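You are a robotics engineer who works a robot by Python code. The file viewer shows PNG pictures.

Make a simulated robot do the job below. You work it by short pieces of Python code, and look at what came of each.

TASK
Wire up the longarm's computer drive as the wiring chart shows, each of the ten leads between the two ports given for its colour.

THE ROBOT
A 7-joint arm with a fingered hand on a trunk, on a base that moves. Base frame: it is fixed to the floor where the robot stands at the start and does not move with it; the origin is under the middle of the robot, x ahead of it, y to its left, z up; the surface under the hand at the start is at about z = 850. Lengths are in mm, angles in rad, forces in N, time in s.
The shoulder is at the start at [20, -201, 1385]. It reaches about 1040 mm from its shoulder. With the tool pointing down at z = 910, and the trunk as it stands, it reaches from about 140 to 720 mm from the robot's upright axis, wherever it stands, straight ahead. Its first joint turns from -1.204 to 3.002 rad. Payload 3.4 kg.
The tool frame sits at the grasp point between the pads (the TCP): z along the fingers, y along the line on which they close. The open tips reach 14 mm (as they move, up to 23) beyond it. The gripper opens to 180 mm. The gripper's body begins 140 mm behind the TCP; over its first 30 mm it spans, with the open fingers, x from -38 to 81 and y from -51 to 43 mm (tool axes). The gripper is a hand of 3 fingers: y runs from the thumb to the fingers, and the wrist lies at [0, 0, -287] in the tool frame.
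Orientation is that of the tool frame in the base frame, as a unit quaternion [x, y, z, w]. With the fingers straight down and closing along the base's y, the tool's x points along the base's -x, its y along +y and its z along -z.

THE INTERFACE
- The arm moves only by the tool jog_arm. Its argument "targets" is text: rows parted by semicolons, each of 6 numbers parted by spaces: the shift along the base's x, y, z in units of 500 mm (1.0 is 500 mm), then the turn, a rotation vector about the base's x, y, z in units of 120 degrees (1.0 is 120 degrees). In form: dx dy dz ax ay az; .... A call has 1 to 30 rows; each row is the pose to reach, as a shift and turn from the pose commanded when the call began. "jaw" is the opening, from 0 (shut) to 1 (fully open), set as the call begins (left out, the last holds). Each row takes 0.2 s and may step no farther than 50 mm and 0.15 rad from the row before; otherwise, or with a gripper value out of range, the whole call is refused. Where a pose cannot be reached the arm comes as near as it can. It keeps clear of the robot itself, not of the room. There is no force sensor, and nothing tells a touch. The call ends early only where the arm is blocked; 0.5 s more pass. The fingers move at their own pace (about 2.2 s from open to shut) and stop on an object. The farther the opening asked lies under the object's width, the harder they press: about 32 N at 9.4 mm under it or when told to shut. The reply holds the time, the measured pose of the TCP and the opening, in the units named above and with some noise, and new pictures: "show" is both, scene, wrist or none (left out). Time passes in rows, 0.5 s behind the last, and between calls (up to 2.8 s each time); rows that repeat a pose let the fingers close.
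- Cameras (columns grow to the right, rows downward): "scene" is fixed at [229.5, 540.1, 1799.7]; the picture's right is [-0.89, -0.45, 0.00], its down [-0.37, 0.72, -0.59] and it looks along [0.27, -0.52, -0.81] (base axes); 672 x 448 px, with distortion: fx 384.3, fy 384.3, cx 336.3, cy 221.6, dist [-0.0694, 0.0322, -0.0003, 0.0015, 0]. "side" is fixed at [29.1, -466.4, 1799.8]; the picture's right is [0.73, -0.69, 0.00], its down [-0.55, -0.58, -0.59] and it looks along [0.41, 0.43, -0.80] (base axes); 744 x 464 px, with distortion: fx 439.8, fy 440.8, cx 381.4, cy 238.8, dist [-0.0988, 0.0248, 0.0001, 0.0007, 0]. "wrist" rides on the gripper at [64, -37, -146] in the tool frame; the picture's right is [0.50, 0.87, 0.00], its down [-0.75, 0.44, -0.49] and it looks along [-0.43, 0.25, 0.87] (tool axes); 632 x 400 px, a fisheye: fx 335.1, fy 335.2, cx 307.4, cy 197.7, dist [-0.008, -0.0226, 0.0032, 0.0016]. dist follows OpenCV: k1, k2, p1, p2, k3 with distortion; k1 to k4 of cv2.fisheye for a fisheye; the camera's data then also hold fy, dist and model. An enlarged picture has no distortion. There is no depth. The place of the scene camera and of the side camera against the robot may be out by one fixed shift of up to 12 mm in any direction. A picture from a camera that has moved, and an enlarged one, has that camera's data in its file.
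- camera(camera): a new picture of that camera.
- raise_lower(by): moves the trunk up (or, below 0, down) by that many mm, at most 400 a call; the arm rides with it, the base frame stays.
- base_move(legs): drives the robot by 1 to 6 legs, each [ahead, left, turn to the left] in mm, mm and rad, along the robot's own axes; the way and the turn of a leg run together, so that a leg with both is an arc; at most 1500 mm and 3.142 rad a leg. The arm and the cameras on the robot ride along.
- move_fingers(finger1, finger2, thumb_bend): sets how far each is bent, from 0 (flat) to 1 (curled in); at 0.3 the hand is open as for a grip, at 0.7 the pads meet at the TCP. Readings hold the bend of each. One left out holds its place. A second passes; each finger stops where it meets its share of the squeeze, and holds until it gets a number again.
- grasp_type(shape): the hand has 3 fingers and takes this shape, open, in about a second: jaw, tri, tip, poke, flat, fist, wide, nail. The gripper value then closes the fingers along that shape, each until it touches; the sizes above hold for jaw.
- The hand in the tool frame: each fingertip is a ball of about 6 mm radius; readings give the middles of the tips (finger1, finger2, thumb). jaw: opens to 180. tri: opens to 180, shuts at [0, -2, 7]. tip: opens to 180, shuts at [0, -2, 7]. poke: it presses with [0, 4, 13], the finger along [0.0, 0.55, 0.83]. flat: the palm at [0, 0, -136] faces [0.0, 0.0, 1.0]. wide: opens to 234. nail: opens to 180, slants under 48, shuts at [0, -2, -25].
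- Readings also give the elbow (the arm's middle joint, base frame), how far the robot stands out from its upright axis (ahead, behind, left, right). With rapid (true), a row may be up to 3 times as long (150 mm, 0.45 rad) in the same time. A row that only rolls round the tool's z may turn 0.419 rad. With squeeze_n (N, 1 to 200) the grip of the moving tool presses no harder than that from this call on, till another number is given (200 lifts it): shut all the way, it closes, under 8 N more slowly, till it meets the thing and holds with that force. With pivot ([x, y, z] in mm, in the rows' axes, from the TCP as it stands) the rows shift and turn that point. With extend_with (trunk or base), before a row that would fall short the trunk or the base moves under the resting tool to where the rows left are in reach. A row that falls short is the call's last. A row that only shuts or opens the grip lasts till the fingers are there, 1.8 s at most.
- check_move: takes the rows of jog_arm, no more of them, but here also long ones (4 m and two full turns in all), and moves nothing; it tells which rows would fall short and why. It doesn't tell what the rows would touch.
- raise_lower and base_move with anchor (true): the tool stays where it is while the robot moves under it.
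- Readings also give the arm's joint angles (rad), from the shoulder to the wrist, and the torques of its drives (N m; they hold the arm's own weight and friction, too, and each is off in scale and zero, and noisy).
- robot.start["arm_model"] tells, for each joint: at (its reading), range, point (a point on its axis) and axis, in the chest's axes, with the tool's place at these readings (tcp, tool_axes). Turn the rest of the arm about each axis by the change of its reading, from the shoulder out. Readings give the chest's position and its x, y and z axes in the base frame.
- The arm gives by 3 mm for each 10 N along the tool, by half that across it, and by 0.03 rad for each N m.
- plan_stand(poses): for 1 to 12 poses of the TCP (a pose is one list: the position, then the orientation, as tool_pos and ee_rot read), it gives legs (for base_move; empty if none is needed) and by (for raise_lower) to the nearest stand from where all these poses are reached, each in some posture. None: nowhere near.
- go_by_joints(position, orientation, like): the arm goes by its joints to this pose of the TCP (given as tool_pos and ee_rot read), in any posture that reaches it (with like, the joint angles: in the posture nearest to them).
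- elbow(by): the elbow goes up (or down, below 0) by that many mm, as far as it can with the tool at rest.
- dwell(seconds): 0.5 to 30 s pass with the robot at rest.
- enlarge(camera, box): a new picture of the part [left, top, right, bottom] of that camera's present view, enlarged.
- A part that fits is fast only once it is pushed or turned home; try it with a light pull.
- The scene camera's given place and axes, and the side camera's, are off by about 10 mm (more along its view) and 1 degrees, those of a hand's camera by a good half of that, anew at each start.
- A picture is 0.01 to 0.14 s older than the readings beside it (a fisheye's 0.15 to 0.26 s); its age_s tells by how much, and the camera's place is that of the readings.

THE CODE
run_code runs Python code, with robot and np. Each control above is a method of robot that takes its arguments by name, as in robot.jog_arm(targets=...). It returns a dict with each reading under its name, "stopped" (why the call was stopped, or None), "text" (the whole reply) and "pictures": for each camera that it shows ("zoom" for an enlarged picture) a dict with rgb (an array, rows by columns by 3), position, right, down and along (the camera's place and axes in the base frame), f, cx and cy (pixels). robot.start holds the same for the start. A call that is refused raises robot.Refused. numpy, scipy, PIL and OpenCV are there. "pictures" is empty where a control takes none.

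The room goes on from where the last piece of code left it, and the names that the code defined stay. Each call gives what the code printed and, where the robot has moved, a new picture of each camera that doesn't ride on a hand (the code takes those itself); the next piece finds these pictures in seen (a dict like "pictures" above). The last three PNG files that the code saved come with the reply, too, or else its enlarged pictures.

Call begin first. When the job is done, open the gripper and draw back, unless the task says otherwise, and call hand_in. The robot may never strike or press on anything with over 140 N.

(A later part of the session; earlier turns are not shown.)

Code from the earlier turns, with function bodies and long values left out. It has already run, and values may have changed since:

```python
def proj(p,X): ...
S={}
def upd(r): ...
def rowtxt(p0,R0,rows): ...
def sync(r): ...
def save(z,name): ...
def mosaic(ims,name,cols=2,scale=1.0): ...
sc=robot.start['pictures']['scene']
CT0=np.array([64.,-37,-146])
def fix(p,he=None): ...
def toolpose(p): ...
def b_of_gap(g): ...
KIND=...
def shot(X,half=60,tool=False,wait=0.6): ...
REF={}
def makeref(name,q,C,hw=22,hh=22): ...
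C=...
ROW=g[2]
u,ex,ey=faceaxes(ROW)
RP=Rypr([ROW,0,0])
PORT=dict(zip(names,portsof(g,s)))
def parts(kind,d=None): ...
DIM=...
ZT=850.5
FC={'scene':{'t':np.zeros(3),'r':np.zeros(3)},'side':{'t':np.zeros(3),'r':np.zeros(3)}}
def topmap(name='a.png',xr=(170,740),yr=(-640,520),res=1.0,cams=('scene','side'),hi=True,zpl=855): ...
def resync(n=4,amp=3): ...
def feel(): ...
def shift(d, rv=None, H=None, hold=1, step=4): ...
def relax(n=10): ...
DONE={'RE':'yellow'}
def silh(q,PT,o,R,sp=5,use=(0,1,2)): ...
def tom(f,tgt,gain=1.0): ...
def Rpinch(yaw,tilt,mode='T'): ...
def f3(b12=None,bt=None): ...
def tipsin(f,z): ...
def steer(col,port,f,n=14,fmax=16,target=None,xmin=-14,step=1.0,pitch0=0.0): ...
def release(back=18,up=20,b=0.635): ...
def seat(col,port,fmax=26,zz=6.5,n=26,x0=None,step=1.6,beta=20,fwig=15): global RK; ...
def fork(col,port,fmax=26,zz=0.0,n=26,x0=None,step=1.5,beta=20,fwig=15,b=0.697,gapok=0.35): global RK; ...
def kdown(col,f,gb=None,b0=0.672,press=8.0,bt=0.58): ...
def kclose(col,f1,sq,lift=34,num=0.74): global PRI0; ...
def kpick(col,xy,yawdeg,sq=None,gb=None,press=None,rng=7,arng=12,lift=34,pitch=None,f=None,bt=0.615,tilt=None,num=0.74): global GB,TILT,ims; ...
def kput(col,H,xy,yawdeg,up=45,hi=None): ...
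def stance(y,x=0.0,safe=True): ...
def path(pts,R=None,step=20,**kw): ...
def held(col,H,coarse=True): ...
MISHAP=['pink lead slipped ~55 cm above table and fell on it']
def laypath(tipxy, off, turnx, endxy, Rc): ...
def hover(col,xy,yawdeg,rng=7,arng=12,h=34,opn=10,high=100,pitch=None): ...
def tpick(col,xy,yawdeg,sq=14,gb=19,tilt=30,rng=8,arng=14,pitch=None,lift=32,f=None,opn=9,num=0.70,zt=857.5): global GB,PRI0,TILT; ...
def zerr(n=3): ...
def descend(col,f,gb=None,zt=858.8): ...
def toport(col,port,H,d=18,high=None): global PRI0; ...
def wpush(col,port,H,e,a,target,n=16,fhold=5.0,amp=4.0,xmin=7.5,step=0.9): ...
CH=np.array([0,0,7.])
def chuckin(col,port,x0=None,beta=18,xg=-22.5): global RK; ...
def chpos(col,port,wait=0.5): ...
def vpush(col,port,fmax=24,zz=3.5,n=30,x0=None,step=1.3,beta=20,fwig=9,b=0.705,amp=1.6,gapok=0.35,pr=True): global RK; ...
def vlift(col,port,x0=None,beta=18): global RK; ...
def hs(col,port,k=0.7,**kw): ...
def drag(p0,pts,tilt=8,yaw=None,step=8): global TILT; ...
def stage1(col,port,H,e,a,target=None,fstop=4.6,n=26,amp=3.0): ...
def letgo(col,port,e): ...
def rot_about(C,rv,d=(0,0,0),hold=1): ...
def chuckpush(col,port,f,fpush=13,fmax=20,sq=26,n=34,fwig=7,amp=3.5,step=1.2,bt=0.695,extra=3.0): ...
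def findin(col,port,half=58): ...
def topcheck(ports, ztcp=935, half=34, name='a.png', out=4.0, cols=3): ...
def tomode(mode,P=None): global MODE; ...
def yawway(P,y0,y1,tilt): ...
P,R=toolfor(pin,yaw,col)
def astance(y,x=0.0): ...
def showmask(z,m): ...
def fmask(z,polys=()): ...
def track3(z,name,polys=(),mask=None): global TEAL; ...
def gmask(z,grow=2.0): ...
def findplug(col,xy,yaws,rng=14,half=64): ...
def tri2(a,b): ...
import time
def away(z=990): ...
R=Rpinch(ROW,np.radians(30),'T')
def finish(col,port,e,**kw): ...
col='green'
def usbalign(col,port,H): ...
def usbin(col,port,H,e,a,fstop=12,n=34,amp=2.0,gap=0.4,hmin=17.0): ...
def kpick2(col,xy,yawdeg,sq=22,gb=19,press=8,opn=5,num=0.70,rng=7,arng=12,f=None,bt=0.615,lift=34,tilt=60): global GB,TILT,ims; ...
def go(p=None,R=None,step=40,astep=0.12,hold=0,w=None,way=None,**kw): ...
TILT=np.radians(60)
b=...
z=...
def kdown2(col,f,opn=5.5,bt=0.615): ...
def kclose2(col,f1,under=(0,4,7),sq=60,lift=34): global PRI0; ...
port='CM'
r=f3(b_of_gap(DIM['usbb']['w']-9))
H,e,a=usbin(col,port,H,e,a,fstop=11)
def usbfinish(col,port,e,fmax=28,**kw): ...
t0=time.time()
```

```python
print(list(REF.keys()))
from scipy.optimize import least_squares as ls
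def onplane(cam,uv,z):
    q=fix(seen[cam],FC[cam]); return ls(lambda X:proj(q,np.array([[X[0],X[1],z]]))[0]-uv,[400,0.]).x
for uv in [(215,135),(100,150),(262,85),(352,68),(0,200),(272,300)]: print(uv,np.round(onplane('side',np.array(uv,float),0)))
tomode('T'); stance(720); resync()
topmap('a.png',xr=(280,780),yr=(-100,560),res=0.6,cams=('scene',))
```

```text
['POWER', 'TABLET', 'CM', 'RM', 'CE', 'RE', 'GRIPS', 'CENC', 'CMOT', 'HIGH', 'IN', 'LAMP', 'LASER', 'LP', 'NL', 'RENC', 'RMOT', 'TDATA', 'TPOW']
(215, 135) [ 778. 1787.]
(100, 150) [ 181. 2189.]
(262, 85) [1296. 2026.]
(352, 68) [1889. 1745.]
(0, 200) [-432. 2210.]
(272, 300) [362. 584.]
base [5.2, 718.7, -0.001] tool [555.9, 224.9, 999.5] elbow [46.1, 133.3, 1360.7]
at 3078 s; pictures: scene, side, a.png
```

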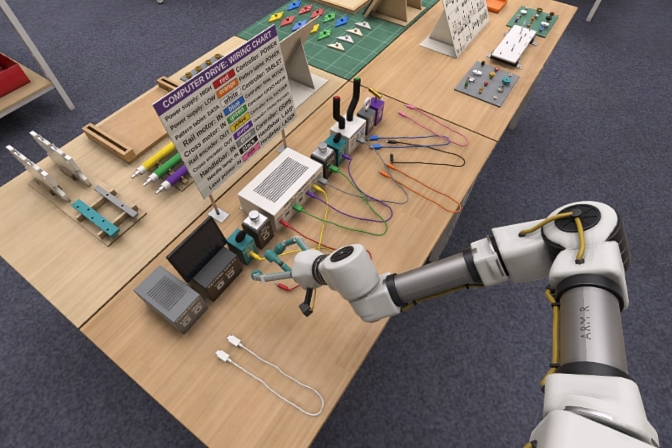

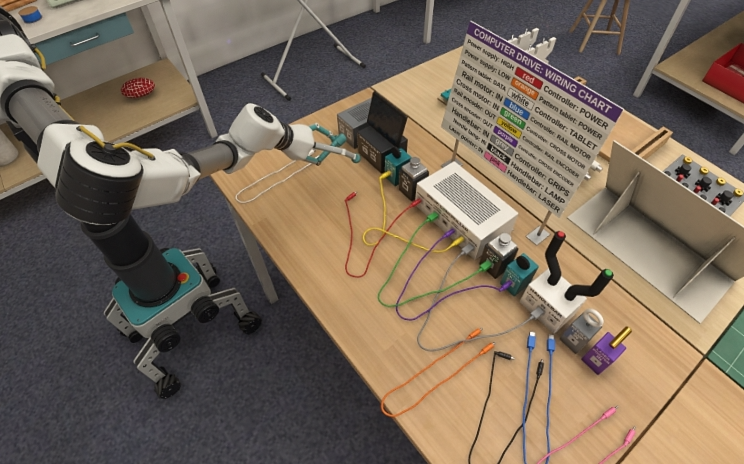

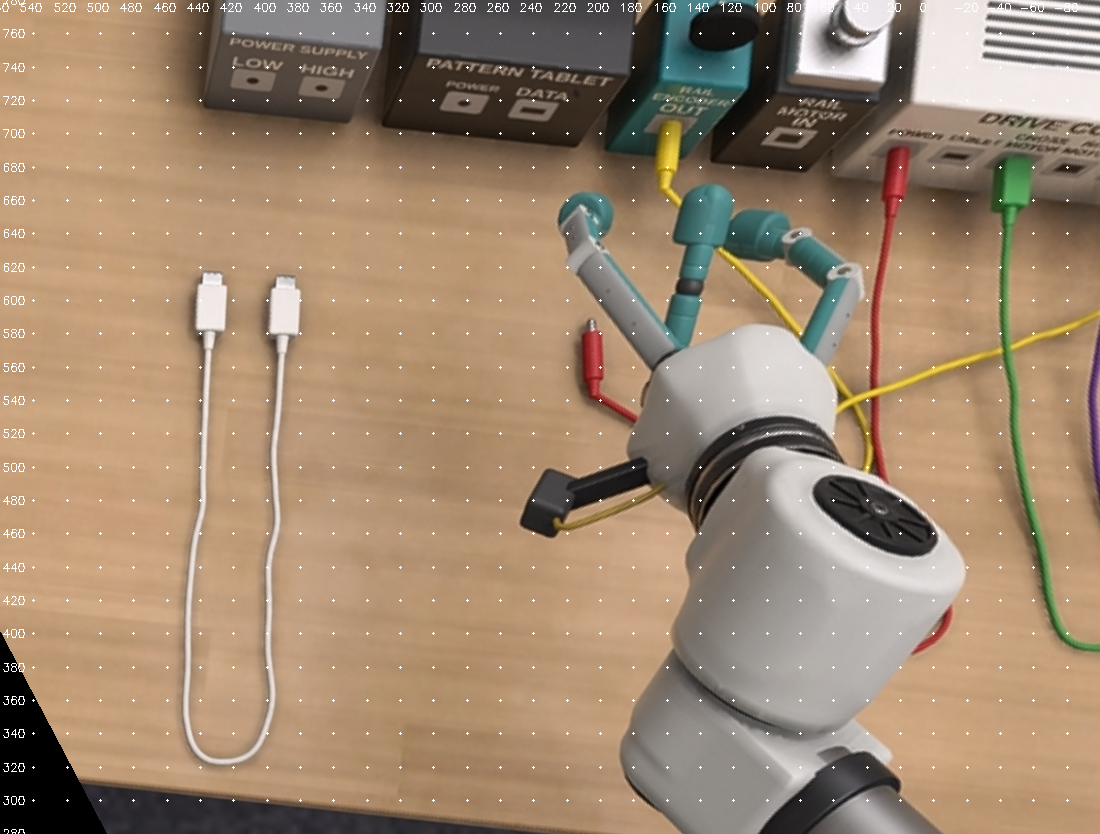

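```python
t0=time.time(); col,port='red','HIGH'
H=tpick(col,(582,205),4,zt=859.0,gb=21)
path([(570,215,930)],Rpinch(ROW,TILT,'T'),step=12); stance(840,safe=False); resync(); H=held(col,H); assert H['good']>0.35
H,e,a=toport(col,port,H); save(H['im'],'c.png'); print(time.time()-t0)
```

```text
hover [578.36 205.95 856.45] ypr [1.97 0.07 0.  ] good 0.96 rms 0.37 sync [-0.31  0.13 -0.  ] elbow [68.3, 154.4, 1285.6]
zerr [-0.2  1.1 -0.5]
down [578.78 205.64 856.45] ypr [ 2.25 -0.12 -0.  ] good 0.80 rms 0.39 [[-19.9, 18.8, 4.4], [-20.9, -15.4, 5.0]] [ 0.2  0.1 -0.6]
closed [[10.0, 5.1, 7.9], [-10.3, 5.1, 8.2]] [-0.9  0.5 -2.5]
held [19.96  0.13 -4.5 ] ypr [-0.2   1.03  0.  ] good 0.56 rms 0.39 [ 0.2 -4.1] [[10.0, 5.1, 7.9], [-10.3, 5.1, 8.2]] [0.68, 0.68]
base [-1.1, 833.8, 0.006] tool [569.2, 318.0, 922.7] elbow [75.9, 279.5, 1271.6]
held [19.69  0.29 -4.86] ypr [-0.06  1.33  0.  ] good 0.58 rms 0.42 [[9.3, 4.6, 8.8], [-8.9, 5.2, 8.6]]
e [-18.19   6.11   1.75] ang [ 0.  -0.3 -0.1] hand 19.8 [ 0.2 -4.7] [0.1 1.3] g 0.55 ncc 0.97 F [ 0.  -0.2  0.1]
e [-10.08   0.13   0.14] ang [-0.1 -0.1 -0.1] hand 19.8 [ 0.2 -4.7] [0.1 1.5] g 0.54 ncc 0.96 F [ 0.2 -0.2  0.3]
e [-5.03  0.01 -0.39] ang [ 0.  -0.3 -0.3] hand 19.8 [ 0.1 -4.8] [0.2 1.3] g 0.55 ncc 0.97 F [-0.7  0.2  0.7]
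e [-3.05 -0.17 -0.03] ang [ 0.1 -0.1 -0.1] hand 19.8 [ 0.2 -4.7] [0.3 1.4] g 0.54 ncc 0.96 F [-0.7  0.2  1. ]
197.4559257030487
at 3119 s; pictures: scene, side, a.png, c.png
```

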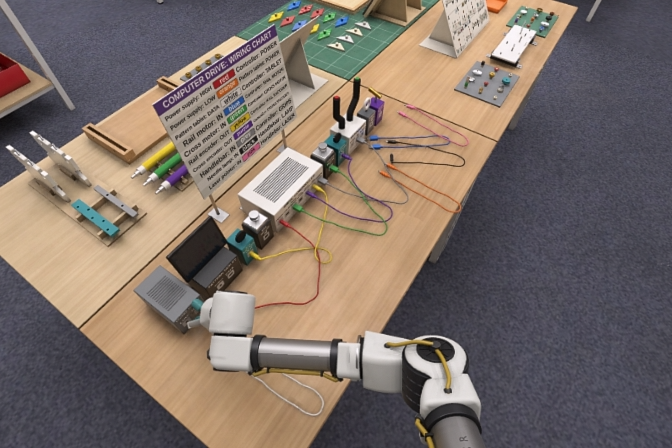

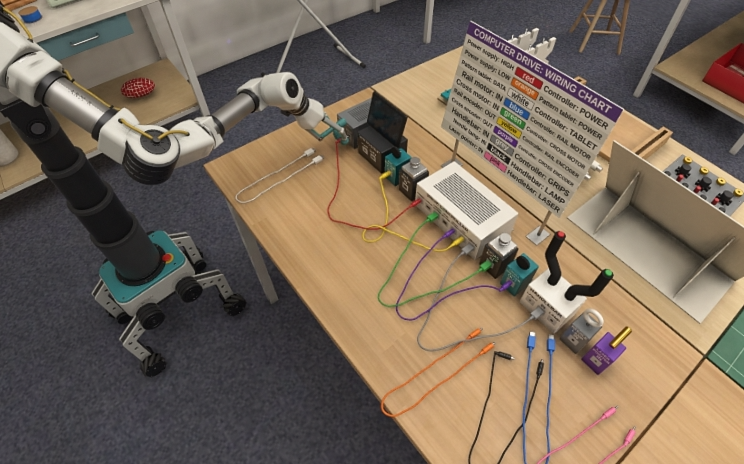

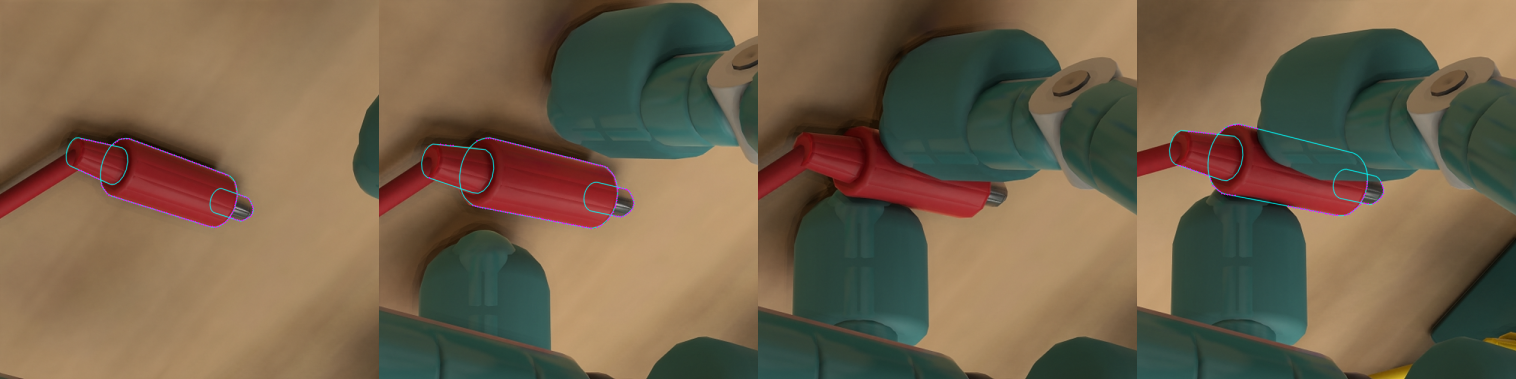

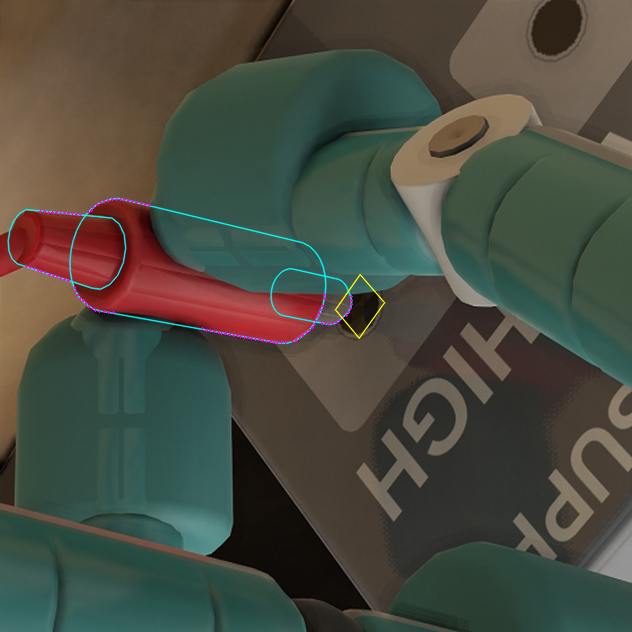

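```python
t0=time.time(); H,e,a=stage1(col,port,H,e,a); print(time.time()-t0)
```

```text
[-2.4 -0.4 0.3 a0,-0 h20 F0.6] [-0.7 0.2 -0.6 a0,-0 h20 F-0.9] [-0.2 -0.3 -0.1 a-1,0 h20 F-0.2] [0.2 -0.2 -0.0 a-1,1 h19 F0.9] [0.8 -0.3 -0.1 a-1,-0 h19 F1.5] [1.0 -0.2 -0.0 a-2,1 h18 F2.3] [1.3 -0.2 -0.0 a-0,-1 h18 F2.2] [1.8 -0.2 -0.1 a1,-2 h17 F3.3] [2.1 -0.2 -0.0 a2,-1 h17 F2.7] [2.1 -0.1 0.1 a1,-1 h16 F3.0] [2.2 -0.1 0.1 a2,-1 h15 F4.7] [2.7 -0.2 -0.0 a-2,-3 h15 F4.5] [2.8 -0.0 0.2 a1,-2 h15 F3.5] [2.9 -0.1 0.2 a-1,-2 h14 F3.7] [1.4 0.6 1.2 a0,-4 h10 F2.7] [[7.2, 2.2, 6.9], [-8.0, 3.7, 7.2]] g 0.26 ncc 0.97
134.27895140647888
at 3137 s; pictures: scene, side, a.png
```

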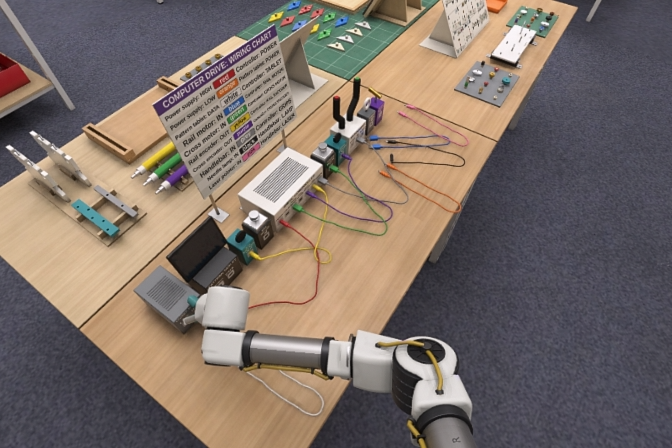

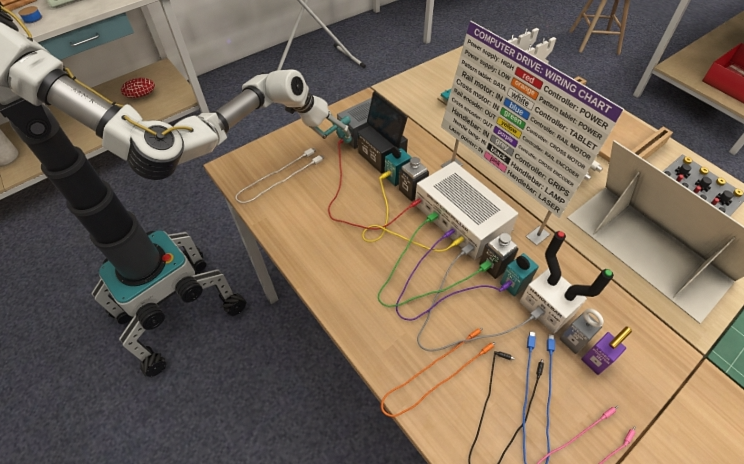

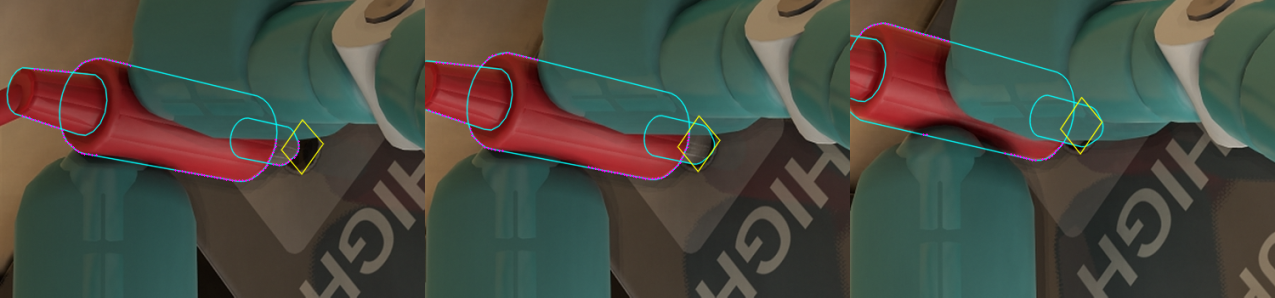

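```python
t0=time.time(); f=letgo(col,port,np.array([2.6,0,0])); print(time.time()-t0)
```

```text
depth 2.9 ang [ 1.3 -5.3 -0.2] tips [[-19.6, 19.0, 24.6], [-20.9, -20.1, 24.7], [-1.3, -0.5, 84.6]] g 0.87 ncc 0.97 F [-0.5 -0.3  0.8]
12.2582688331604
at 3140 s; pictures: scene, side, b.png
```

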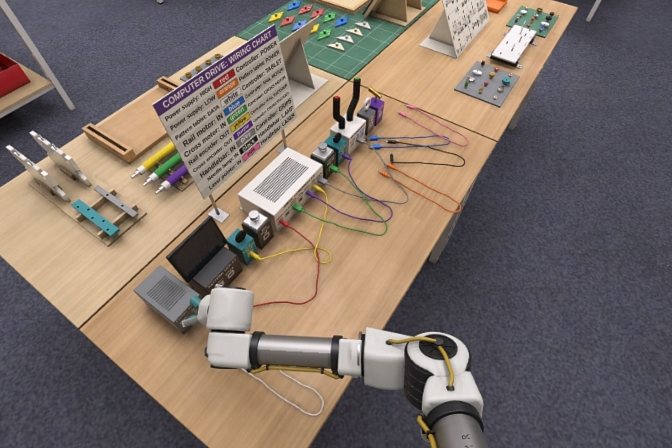

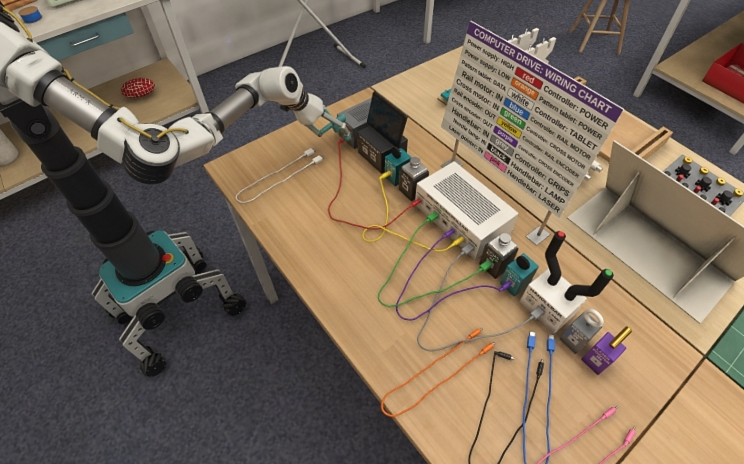

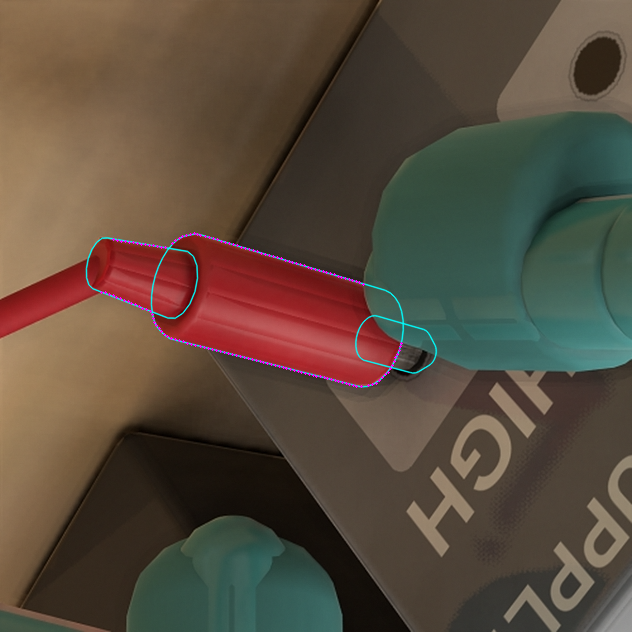

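```python
t0=time.time(); COPEN=(0.635,0.60)
f=chuckin(col,port); save(f['im'],'c.png'); assert f['good']>0.45 and f['depth']>1.0 and abs(f['tips'][:2,1].mean())<2.5
f=chuckpush(col,port,f,n=40); print(time.time()-t0)
```

```text
depth 3.4 ang [ 2.5 -7.1 -0. ] tips [[-47.6, -17.8, 10.4], [-47.1, 20.2, 9.9], [-30.8, 0.5, 45.8]] g 0.91 ncc 0.98 F [-7.1 -6.9  0.3]
depth 3.2 ang [ 3.4 -8.4 -0.1] tips [[-42.7, -16.8, -6.8], [-41.1, 20.7, -8.3], [-24.3, 0.7, 27.3]] g 0.90 ncc 0.96 F [-5.8 -7.   0.3]
depth 3.1 ang [ 3.5 -8.3 -0.3] tips [[-29.2, -19.2, -9.6], [-26.8, 18.8, -10.1], [-10.2, -1.3, 25.5]] g 0.86 ncc 0.90 F [-4.2 -6.7  0.3]
depth 3.1 ang [ 3.6 -8.2 -0.5] tips [[-29.2, -19.1, -9.8], [-26.9, 18.9, -10.1], [-10.3, -1.4, 25.4]] g 0.91 ncc 0.90 F [-3.3 -6.4  0.2]
grip [[8.3, 6.1, 5.4], [-8.8, 6.4, 5.4], [0.6, -10.2, 7.5]] [ 1.8 -0.2 -2.9]
gap0 6.1  [-0.1 -1.6 -2.2|1,-2] [0.5 -0.8 -1.9|3,-2] [0.8 -0.3 -1.3|5,-2] [0.9 0.1 -0.9|6,-2] [1.3 0.3 -0.9|8,-2] [2.4 -1.1 -0.7|10,-3] [2.9 1.8 0.0|9,-1] [3.7 0.6 0.4|11,-3] [4.0 0.0 -0.4|12,-3] [4.4 -1.3 0.1|14,-4] [4.9 1.1 0.7|8,-1] [5.5 0.1 0.8|11,-4] [6.1 -0.2 0.2|13,-4] [6.5 -1.2 0.4|13,-5] [6.9 0.7 0.7|9,-2] [7.9 -0.1 0.4|12,-4] [8.4 0.0 -0.3|13,-5] [8.6 -0.9 0.3|13,-5]
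[[8.4, 7.6, 4.6], [-9.3, 8.8, 7.4], [-0.5, -5.6, 6.1]]
depth 8.5 ang [-0.2 -3.4 -0.1] tips [[-35.9, -18.7, -4.7], [-37.5, 19.9, -5.6], [-21.9, -0.0, 33.1]] g 0.91 ncc 0.95 F [-1.8  1.   1.1]
GAP 0.8
306.77530884742737
at 3196 s; pictures: scene, side, c.png, a.png
```

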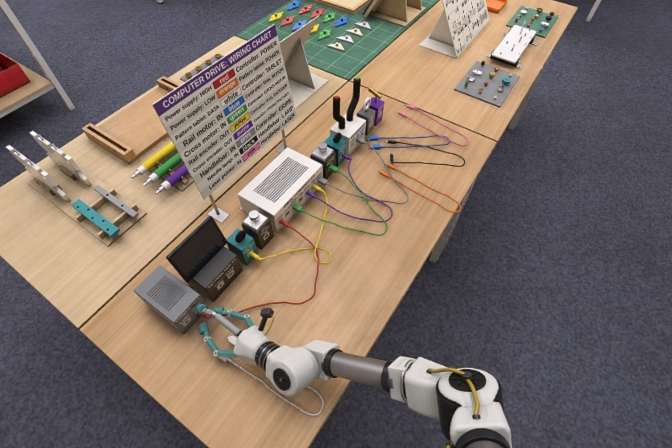

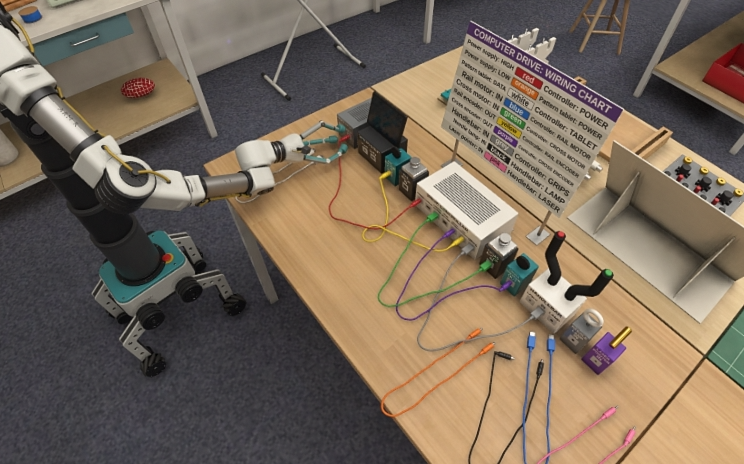

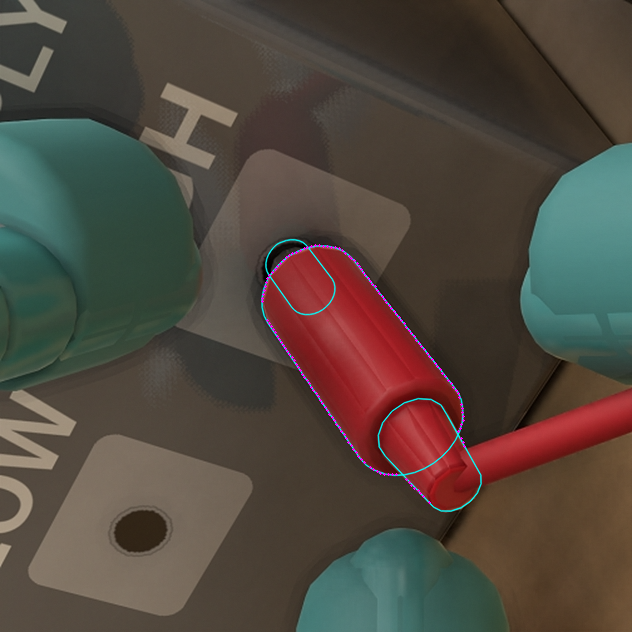

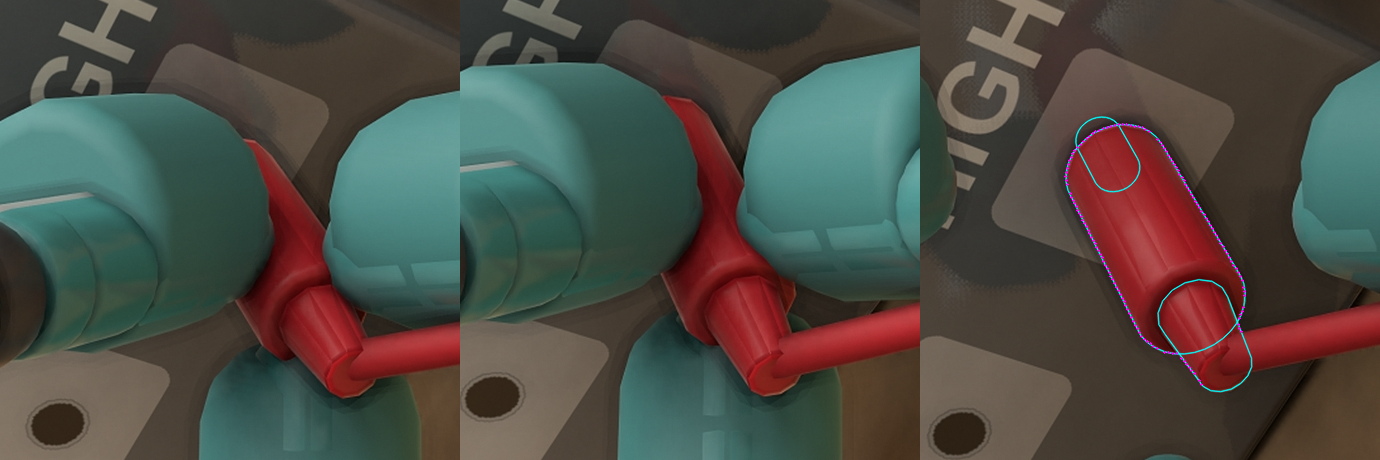

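```python
t0=time.time(); f=vpush(col,port,fmax=20,zz=3.5,step=1.6); X_high=f['X']; DONE[port]=col
shift([-25,0,14],step=8); f3(0.42,0.42)
R=Rpinch(ROW,np.radians(65),'K'); C=PORT['LOW']-125*u+[0,0,55]; P=C-R.apply(CT0); print(P); path([P],R,hold=1)
p,z=shot(PORT['HIGH'],62); Xh,sc,vis=track3(z,'HIGH',silh(fix(z),parts('barrel'),X_high,RP)[3]); print(Xh-PORT['HIGH'],sc)
p,z=shot(PORT['LOW'],55,wait=0); b=makeref('LOW',fix(z),PORT['LOW']+Xh-PORT['HIGH']); print(b[1], b[1]-(Xh-PORT['HIGH']), PORT['LOW'])
mosaic([z['rgb'],REF['LOW'][0].astype(np.uint8),REF['HIGH'][0].astype(np.uint8)],'c.png',cols=3); LOWb=b[1]-(Xh-PORT['HIGH'])
topcheck(['HIGH'],name='b.png'); print(time.time()-t0)
```

```text
depth 8.5 ang [-0.3 -3.4 -0.1] tips [[-43.6, -18.3, 4.9], [-44.9, 20.3, 4.2], [-27.1, 0.7, 44.1]] g 0.93 ncc 0.96 F [-5.3  1.1  2.8]
 [d8.1 a3,-1 m-38.2,-0.5,2.6 F-1,0 g0.6] [d8.1 a2,-3 m-37.6,-0.1,2.0 F1,-0 g0.6] [d7.9 a2,-3 m-36.7,0.4,1.7 F2,-0 g0.6] [d7.9 a2,-3 m-34.7,0.3,0.6 F3,-1 g0.6] [d7.7 a3,-2 m-34.8,0.6,1.0 F5,-1 g0.6] [d7.7 a4,-1 m-34.6,0.3,0.9 F10,-1 g0.6] [d7.8 a3,-2 m-34.3,0.2,1.7 F12,-1 g0.6] [d7.7 a6,1 m-34.6,-0.9,1.8 F14,-2 g0.6] [d7.8 a8,9 m-35.0,0.2,3.4 F19,-0 g0.6] [d7.6 a6,2 m-33.5,-0.2,3.6 F21,-2 g0.6]
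[[6.2, 3.3, 7.9], [-7.0, 5.5, 8.3]]
depth 8.6 ang [ 0.5 -4.1 -0.6] tips [[-45.4, -17.9, 12.1], [-45.3, 20.1, 12.5], [-28.0, 0.7, 50.2]] g 0.79 ncc 0.97 F [-0.7  0.2  1.7]
GAP 0.7
[711.96 478.81 850.1 ]
SHORT [-3.06 -4.81 20.6 ] [-0.02 -0.01 -0.01] joint torques: [-5.95, -0.08, -5.63, -4.02, 4.04, 3.36, 0.28]
elbow: [136.3, 411.8, 1121.6]
joints allow a turn about the tool's z of: [6.283, -2.618]
trunk travel left (down, up): [-516.0, 26.0]
robot x, y, heading: [0.8, 841.5, 0.007]
stands out: [752.0, 288.0, 267.0, 517.0]
chest position: [-8.1, 836.2, 1410.7]
chest axes: [[1.0, 0.0043, 0.0052], [-0.0043, 1.0, 0.0026], [-0.0051, -0.0026, 1.0]]
Traceback (most recent call last):
  File "code228", line 3, in <module>
    R=Rpinch(ROW,np.radians(65),'K'); C=PORT['LOW']-125*u+[0,0,55]; P=C-R.apply(CT0); print(P); path([P],R,hold=1)
                                                                                                ~~~~^^^^^^^^^^^^^^
  File "code126", line 4, in path
    return go(way=way,step=step,astep=0.06,**kw)
  File "code212", line 17, in go
    print('SHORT',e,ea,r['text'][-400:]); sync(r); raise Exception('short')
                                                   ^^^^^^^^^^^^^^^^^^^^^^^^
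Exception: short
at 3231 s; pictures: scene, side, a.png
```

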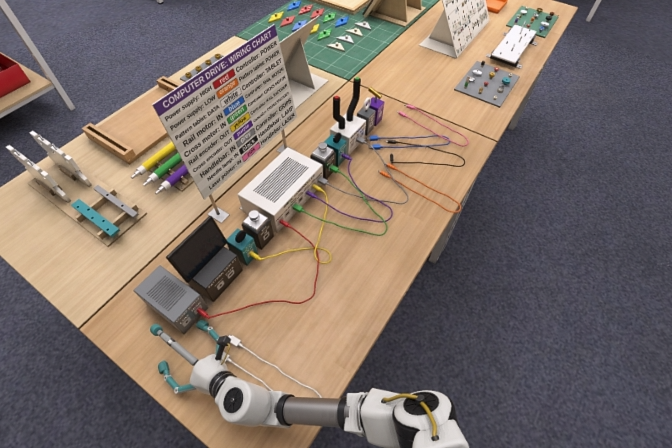

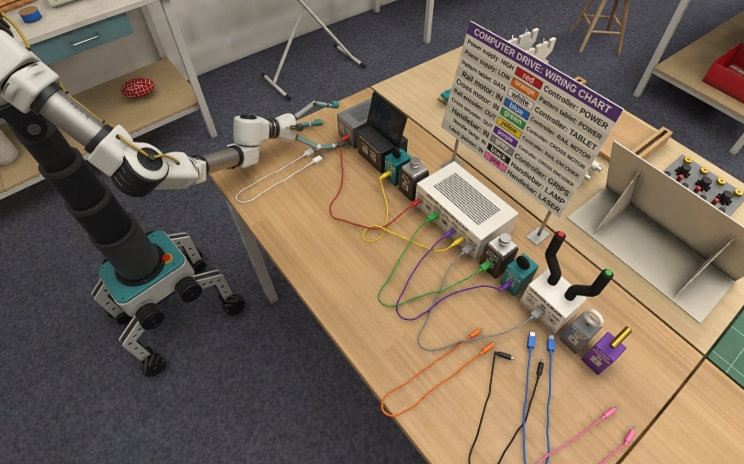

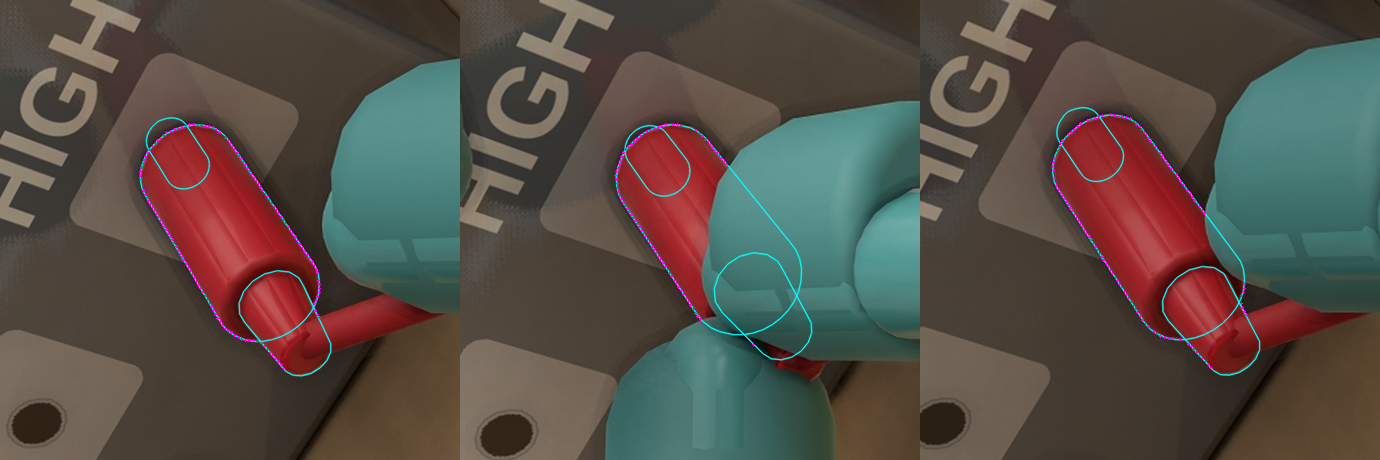

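```python
print('force',np.round(feel(),1),S['last']['fingertips'],S['last']['tool_pos'])
r=upd(robot.jog_arm(targets=rowtxt(S['p'],S['R'],[(S['p']+[-3,0,20],S['R']),(S['p']+[-10,0,45],S['R']),(S['p']+[-25,0,70],S['R']),(S['p']+[-25,0,70],S['R'])]))); sync(r); print(r['tool_pos'],r['fingertips'],np.round(feel(),1))
_go=go
def go(p=None,R=None,step=40,astep=0.12,hold=0,w=None,way=None,**kw):
    wy=way or [(S['p'] if p is None else p,S['R'] if R is None else R)]; T=np.array(S['last']['fingertips']); zn=(S['p']+S['R'].apply(T))[:,2].min()
    for P_,R_ in wy:
        zl=(np.array(P_,float)+R_.apply(T))[:,2].min()
        if zl<ZT+1.0 and zl<zn-0.1: raise Exception('fingertips below table %.1f'%zl)
    return _go(p,R,step,astep,hold,w,way,**kw)
```

```text
force [ 21.5   6.8 -38.3] [[72.8, 14.9, 4.0], [-45.6, 12.3, 2.2], [-0.1, -68.9, 6.8]] [708.9, 474.0, 870.7]
[685.4, 479.1, 918.9] [[66.9, 33.2, 7.0], [-60.1, 35.2, 6.7], [-0.1, -68.9, 6.8]] [2.3 1.9 4.1]
at 3233 s; pictures: scene, side
```

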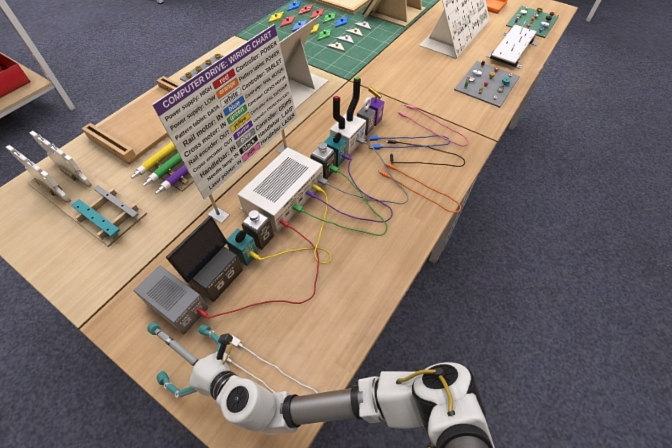

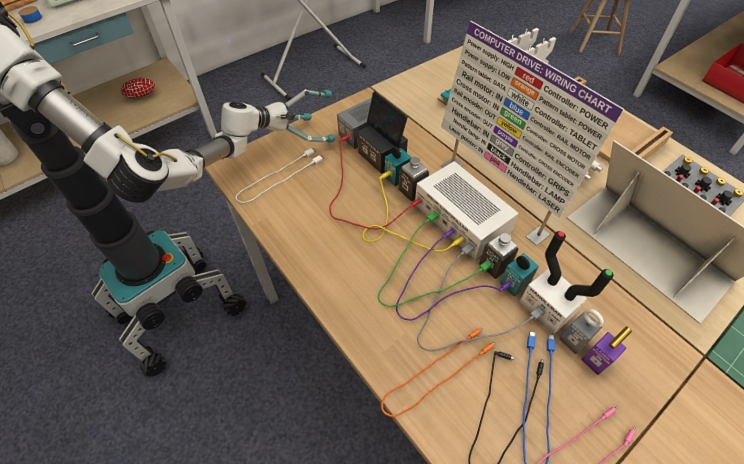

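```python
t0=time.time(); MISHAP.append('open fingertips pressed on the table once (~45 N) from a too-low viewing pose')
go(S['p']+[-35,0,10]); f3(0.66,0.64); R=Rpinch(ROW,np.radians(62),'K'); path([PORT['LOW']-48*u+RP.apply([0,45,8])],R,hold=1); resync()
p,z=shot(PORT['HIGH'],62); Xh,sc,vis=track3(z,'HIGH',silh(fix(z),parts('barrel'),X_high,RP)[3]); print(Xh-PORT['HIGH'],X_high-PORT['HIGH'],sc)
p,z=shot(PORT['LOW'],55,wait=0); b=makeref('LOW',fix(z),PORT['LOW']+Xh-PORT['HIGH']); print(b[1], b[1]-(Xh-PORT['HIGH']), PORT['LOW'])
mosaic([z['rgb'],REF['LOW'][0].astype(np.uint8),REF['HIGH'][0].astype(np.uint8)],'c.png',cols=3); LOWb=b[1]-(Xh-PORT['HIGH'])
topcheck(['HIGH'],name='b.png'); print(time.time()-t0)
```

```text
[-1.02 -0.06  1.23] [-1.26 -0.11 -0.07] 0.9435086250305176
[712.39 414.07 891.45] [713.41 414.13 890.22] [713.43 414.29 890.33]
48.17798399925232
at 3246 s; pictures: scene, side, c.png, b.png
```

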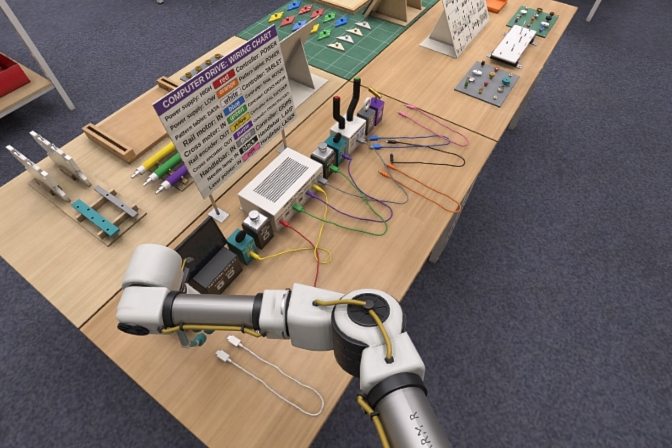

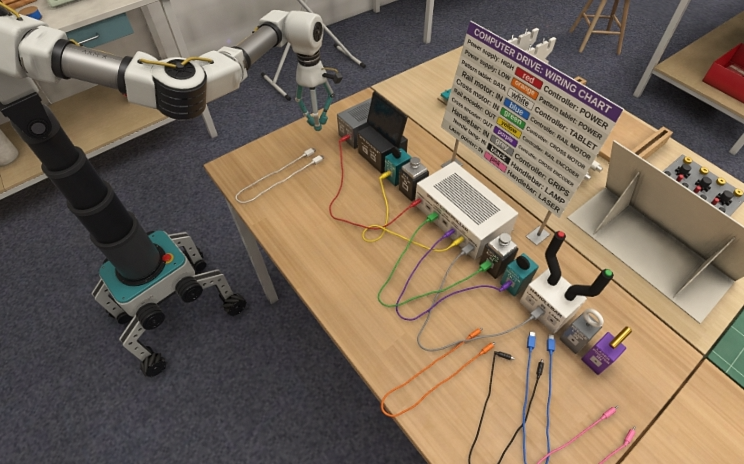

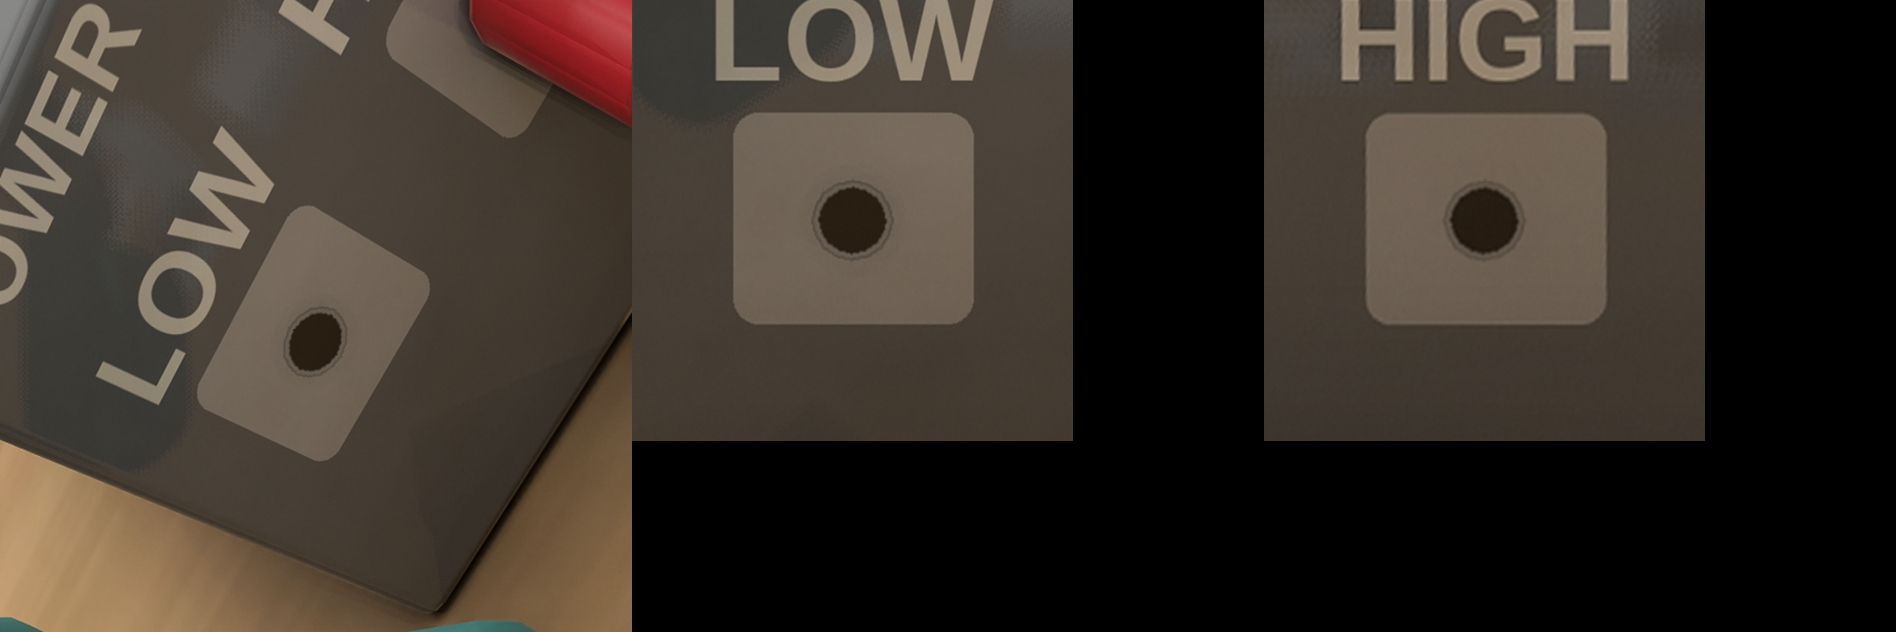

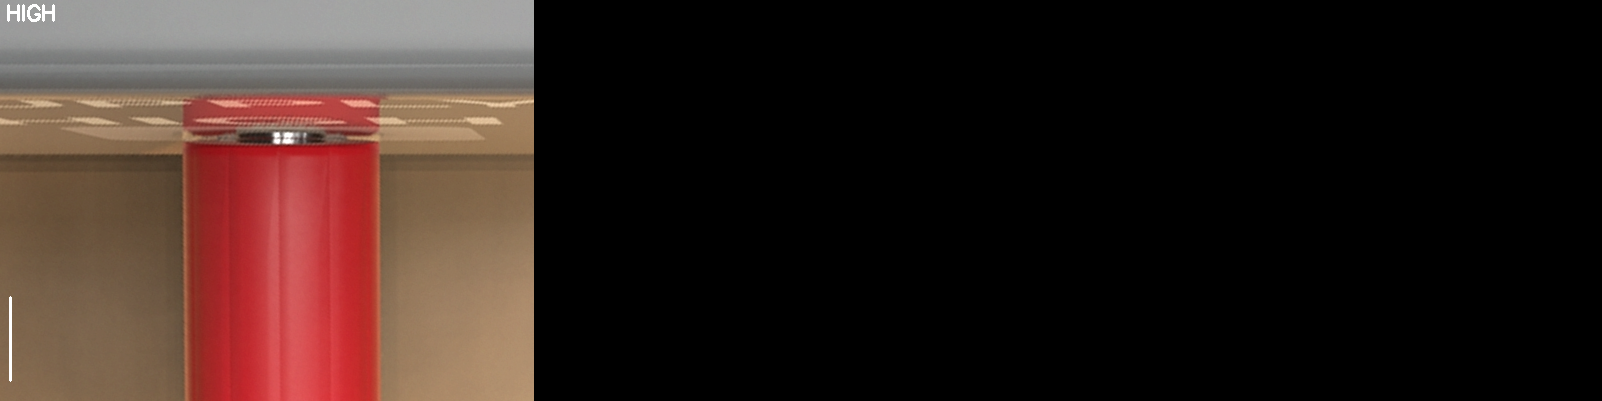

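```python
t0=time.time(); print(CH)
def chpos(col,port,wait=0.5):
    p,z=shot(PORT[port]-16*u,60,wait=wait); l=DIM[KIND[col]]['l']
    X,sc,vis=track3(z,port,silh(fix(z),parts(KIND[col]),PORT[port]+RP.apply([-3,0,0]),RP)[3]); tp,tR=toolpose(z)
    if sc<0.6 and 'X' in S: X=S['X']
    c=np.array(S['last']['fingertips']).mean(0); m=RP.inv().apply(tp+tR.apply(CH)-X); m2=RP.inv().apply(tp+tR.apply([c[0]*0.5,c[1],CH[2]])-X)
    return np.r_[m[0],m2[1:]],z,sc
go(PORT[port]-90*u+[0,0,70],Rpinch(ROW,np.radians(72),'K'),step=20,astep=0.1)
f=chuckin(col,port); assert f['good']>0.45 and abs(f['tips'][:2,1].mean())<2.5
f=chuckpush(col,port,f,n=16,step=1.6,amp=2.5,extra=1.5,fmax=16); print(time.time()-t0)
```

```text
[0. 0. 7.]
depth 8.5 ang [ 0.4 -3.7 -0.4] tips [[-47.6, -18.3, 7.7], [-46.2, 19.7, 7.9], [-31.8, -0.0, 44.4]] g 0.94 ncc 0.97 F [-0.5  0.1  1.4]
depth 8.5 ang [ 0.4 -3.7 -0.6] tips [[-43.1, -17.8, -8.5], [-41.8, 20.1, -8.1], [-27.4, 0.3, 28.3]] g 0.95 ncc 0.94 F [-0.  -0.2  1. ]
depth 8.5 ang [ 0.4 -3.6 -0.4] tips [[-27.3, -19.1, -11.5], [-25.9, 18.9, -11.2], [-11.6, -0.9, 25.3]] g 0.91 ncc 0.92 F [ 1.8 -0.   0.5]
depth 8.5 ang [ 0.5 -3.4 -0.3] tips [[-27.1, -18.4, -10.3], [-25.7, 19.6, -10.0], [-11.5, -0.2, 26.5]] g 0.90 ncc 0.91 F [2.7 0.3 0.5]
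grip [[8.9, 4.7, 5.4], [-9.8, 5.8, 6.0], [0.3, -10.2, 8.4]] [-0.8  0.2 -2.2]
gap0 0.7  [-0.1 -0.2 1.0|0,-3] [0.6 0.2 -0.3|3,-4] [0.8 0.2 -0.9|7,-5] [1.4 -0.3 -1.3|9,-4] [2.5 -0.7 -1.6|12,-5] [2.5 0.3 -0.5|9,-3] [2.7 0.0 -0.6|11,-4] [3.2 -0.2 -0.9|15,-5] [3.6 -0.6 -0.7|16,-5] [3.4 -0.1 -0.5|8,-2]
[[7.6, 7.3, 5.5], [-7.8, 8.1, 6.0], [0.1, -7.7, 6.8]]
depth 9.3 ang [ 0.1  0.4 -0.1] tips [[-39.5, -19.7, -6.1], [-39.2, 20.0, -6.4], [-26.1, -0.6, 32.3]] g 0.91 ncc 0.96 F [-3.6  0.7  1.6]
GAP -0.1
223.70709538459778
at 3286 s; pictures: scene, side, a.png
```

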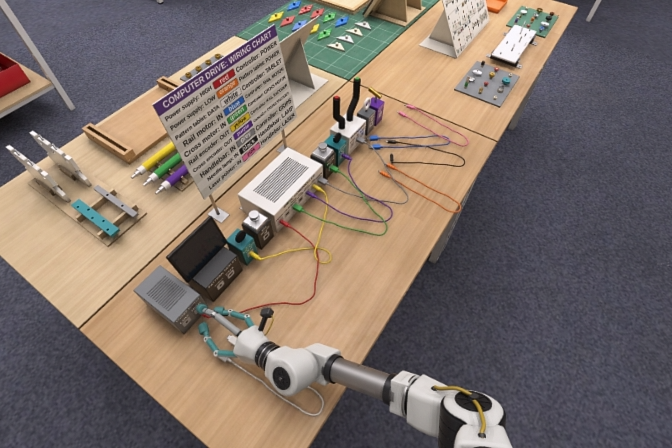

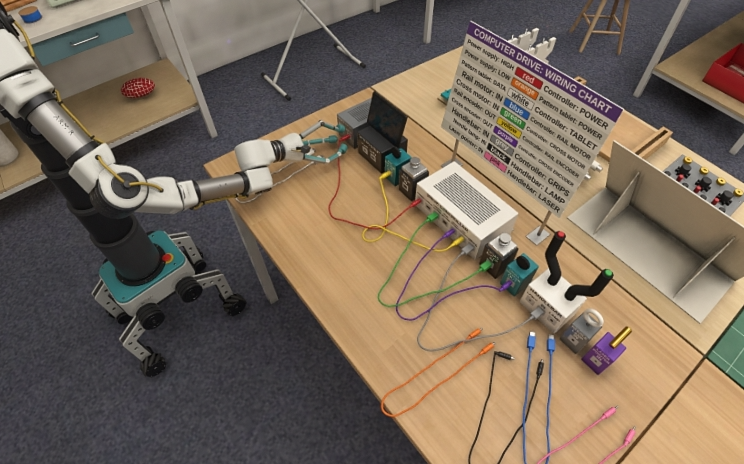

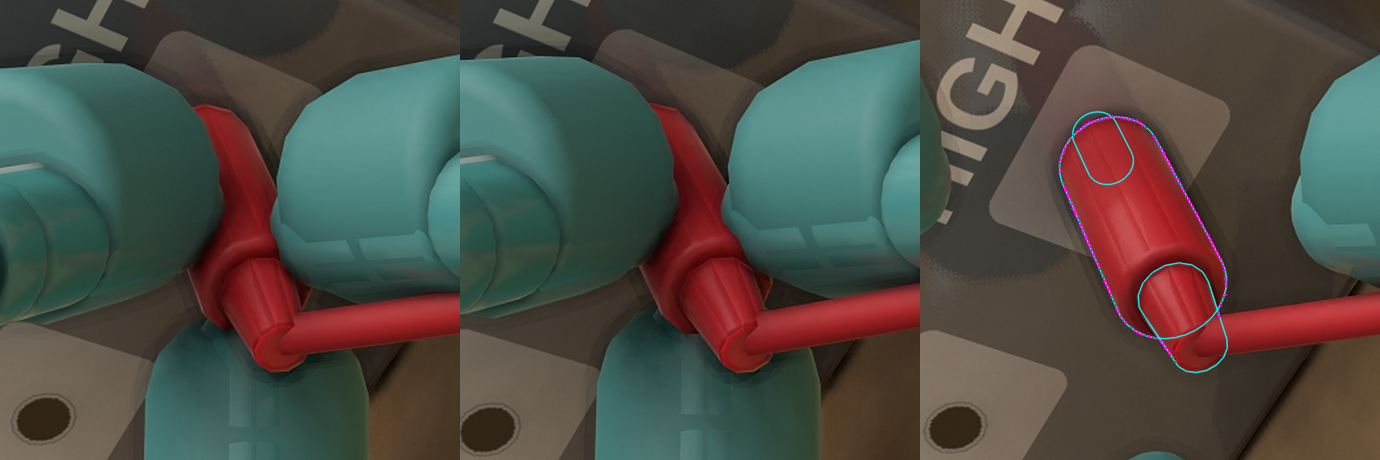

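```python
t0=time.time(); away(); stance(530); resync(); port='POWER'; COPEN=(0.64,0.61)
path([PORT[port]-90*u+[0,0,70]],Rpinch(ROW,np.radians(72),'K'),step=20)
f=chuckin(col,port,x0=[-0.5,0,0,0,-0.03,0]); save(f['im'],'c.png'); assert f['good']>0.45 and abs(f['tips'][:2,1].mean())<2.5
if f['depth']<9.1 or np.abs(f['ang'][:2]).max()>1.5: f=chuckpush(col,port,f,n=14,step=1.6,amp=2.5,extra=1.5,fmax=16)
print(time.time()-t0)
```

```text
base [-3.1, 533.3, -0.005] tool [552.9, 75.4, 990.2] elbow [-30.2, -0.7, 1222.1]
depth 8.6 ang [ 0.4 -1.7 -0.1] tips [[-48.6, -16.6, 9.7], [-47.4, 17.7, 9.0], [-34.8, 0.5, 43.6]] g 0.85 ncc 0.85 F [-7.4 -0.6  2.6]
depth 8.7 ang [ 0.3 -1.9  0.5] tips [[-41.7, -17.5, -7.1], [-40.5, 16.9, -8.1], [-27.8, 0.1, 26.6]] g 0.94 ncc 0.79 F [-6.6 -0.5  2.3]
depth 8.8 ang [ 0.5 -1.8  1. ] tips [[-26.8, -17.0, -8.3], [-25.6, 17.3, -9.7], [-13.0, 0.9, 25.2]] g 0.96 ncc 0.76 F [-3.2 -0.2  1.3]
depth 8.7 ang [ 0.4 -1.9  0.6] tips [[-26.8, -16.9, -8.5], [-25.7, 17.5, -9.6], [-13.0, 0.8, 25.2]] g 0.92 ncc 0.76 F [-3.4 -1.   1.2]
grip [[8.2, 6.3, 6.2], [-8.5, 5.5, 5.9], [0.5, -10.1, 8.1]] [-1.5  0.  -2.2]
gap0 0.5  [-0.1 0.3 0.3|-1,-2] [0.3 0.6 0.1|1,-3] [0.9 -0.1 -0.5|5,-3] [1.3 -0.2 -1.2|9,-4] [1.8 -0.6 -1.3|11,-4] [2.6 0.5 -0.7|8,-2] [3.2 -0.2 -0.9|13,-5] [3.1 -0.2 -1.1|13,-4] [3.1 -0.5 -0.7|14,-4] [3.6 -0.1 -0.2|11,-3]
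[[8.1, 7.6, 4.4], [-8.2, 8.1, 5.1], [0.3, -7.2, 6.6]]
depth 9.6 ang [0.1 0.2 0.8] tips [[-38.8, -17.9, -1.9], [-37.4, 16.4, -1.8], [-26.0, -0.5, 33.4]] g 0.95 ncc 0.83 F [-1.7  0.1  0.5]
GAP -0.3
216.05122780799866
at 3335 s; pictures: scene, side, c.png, a.png
```

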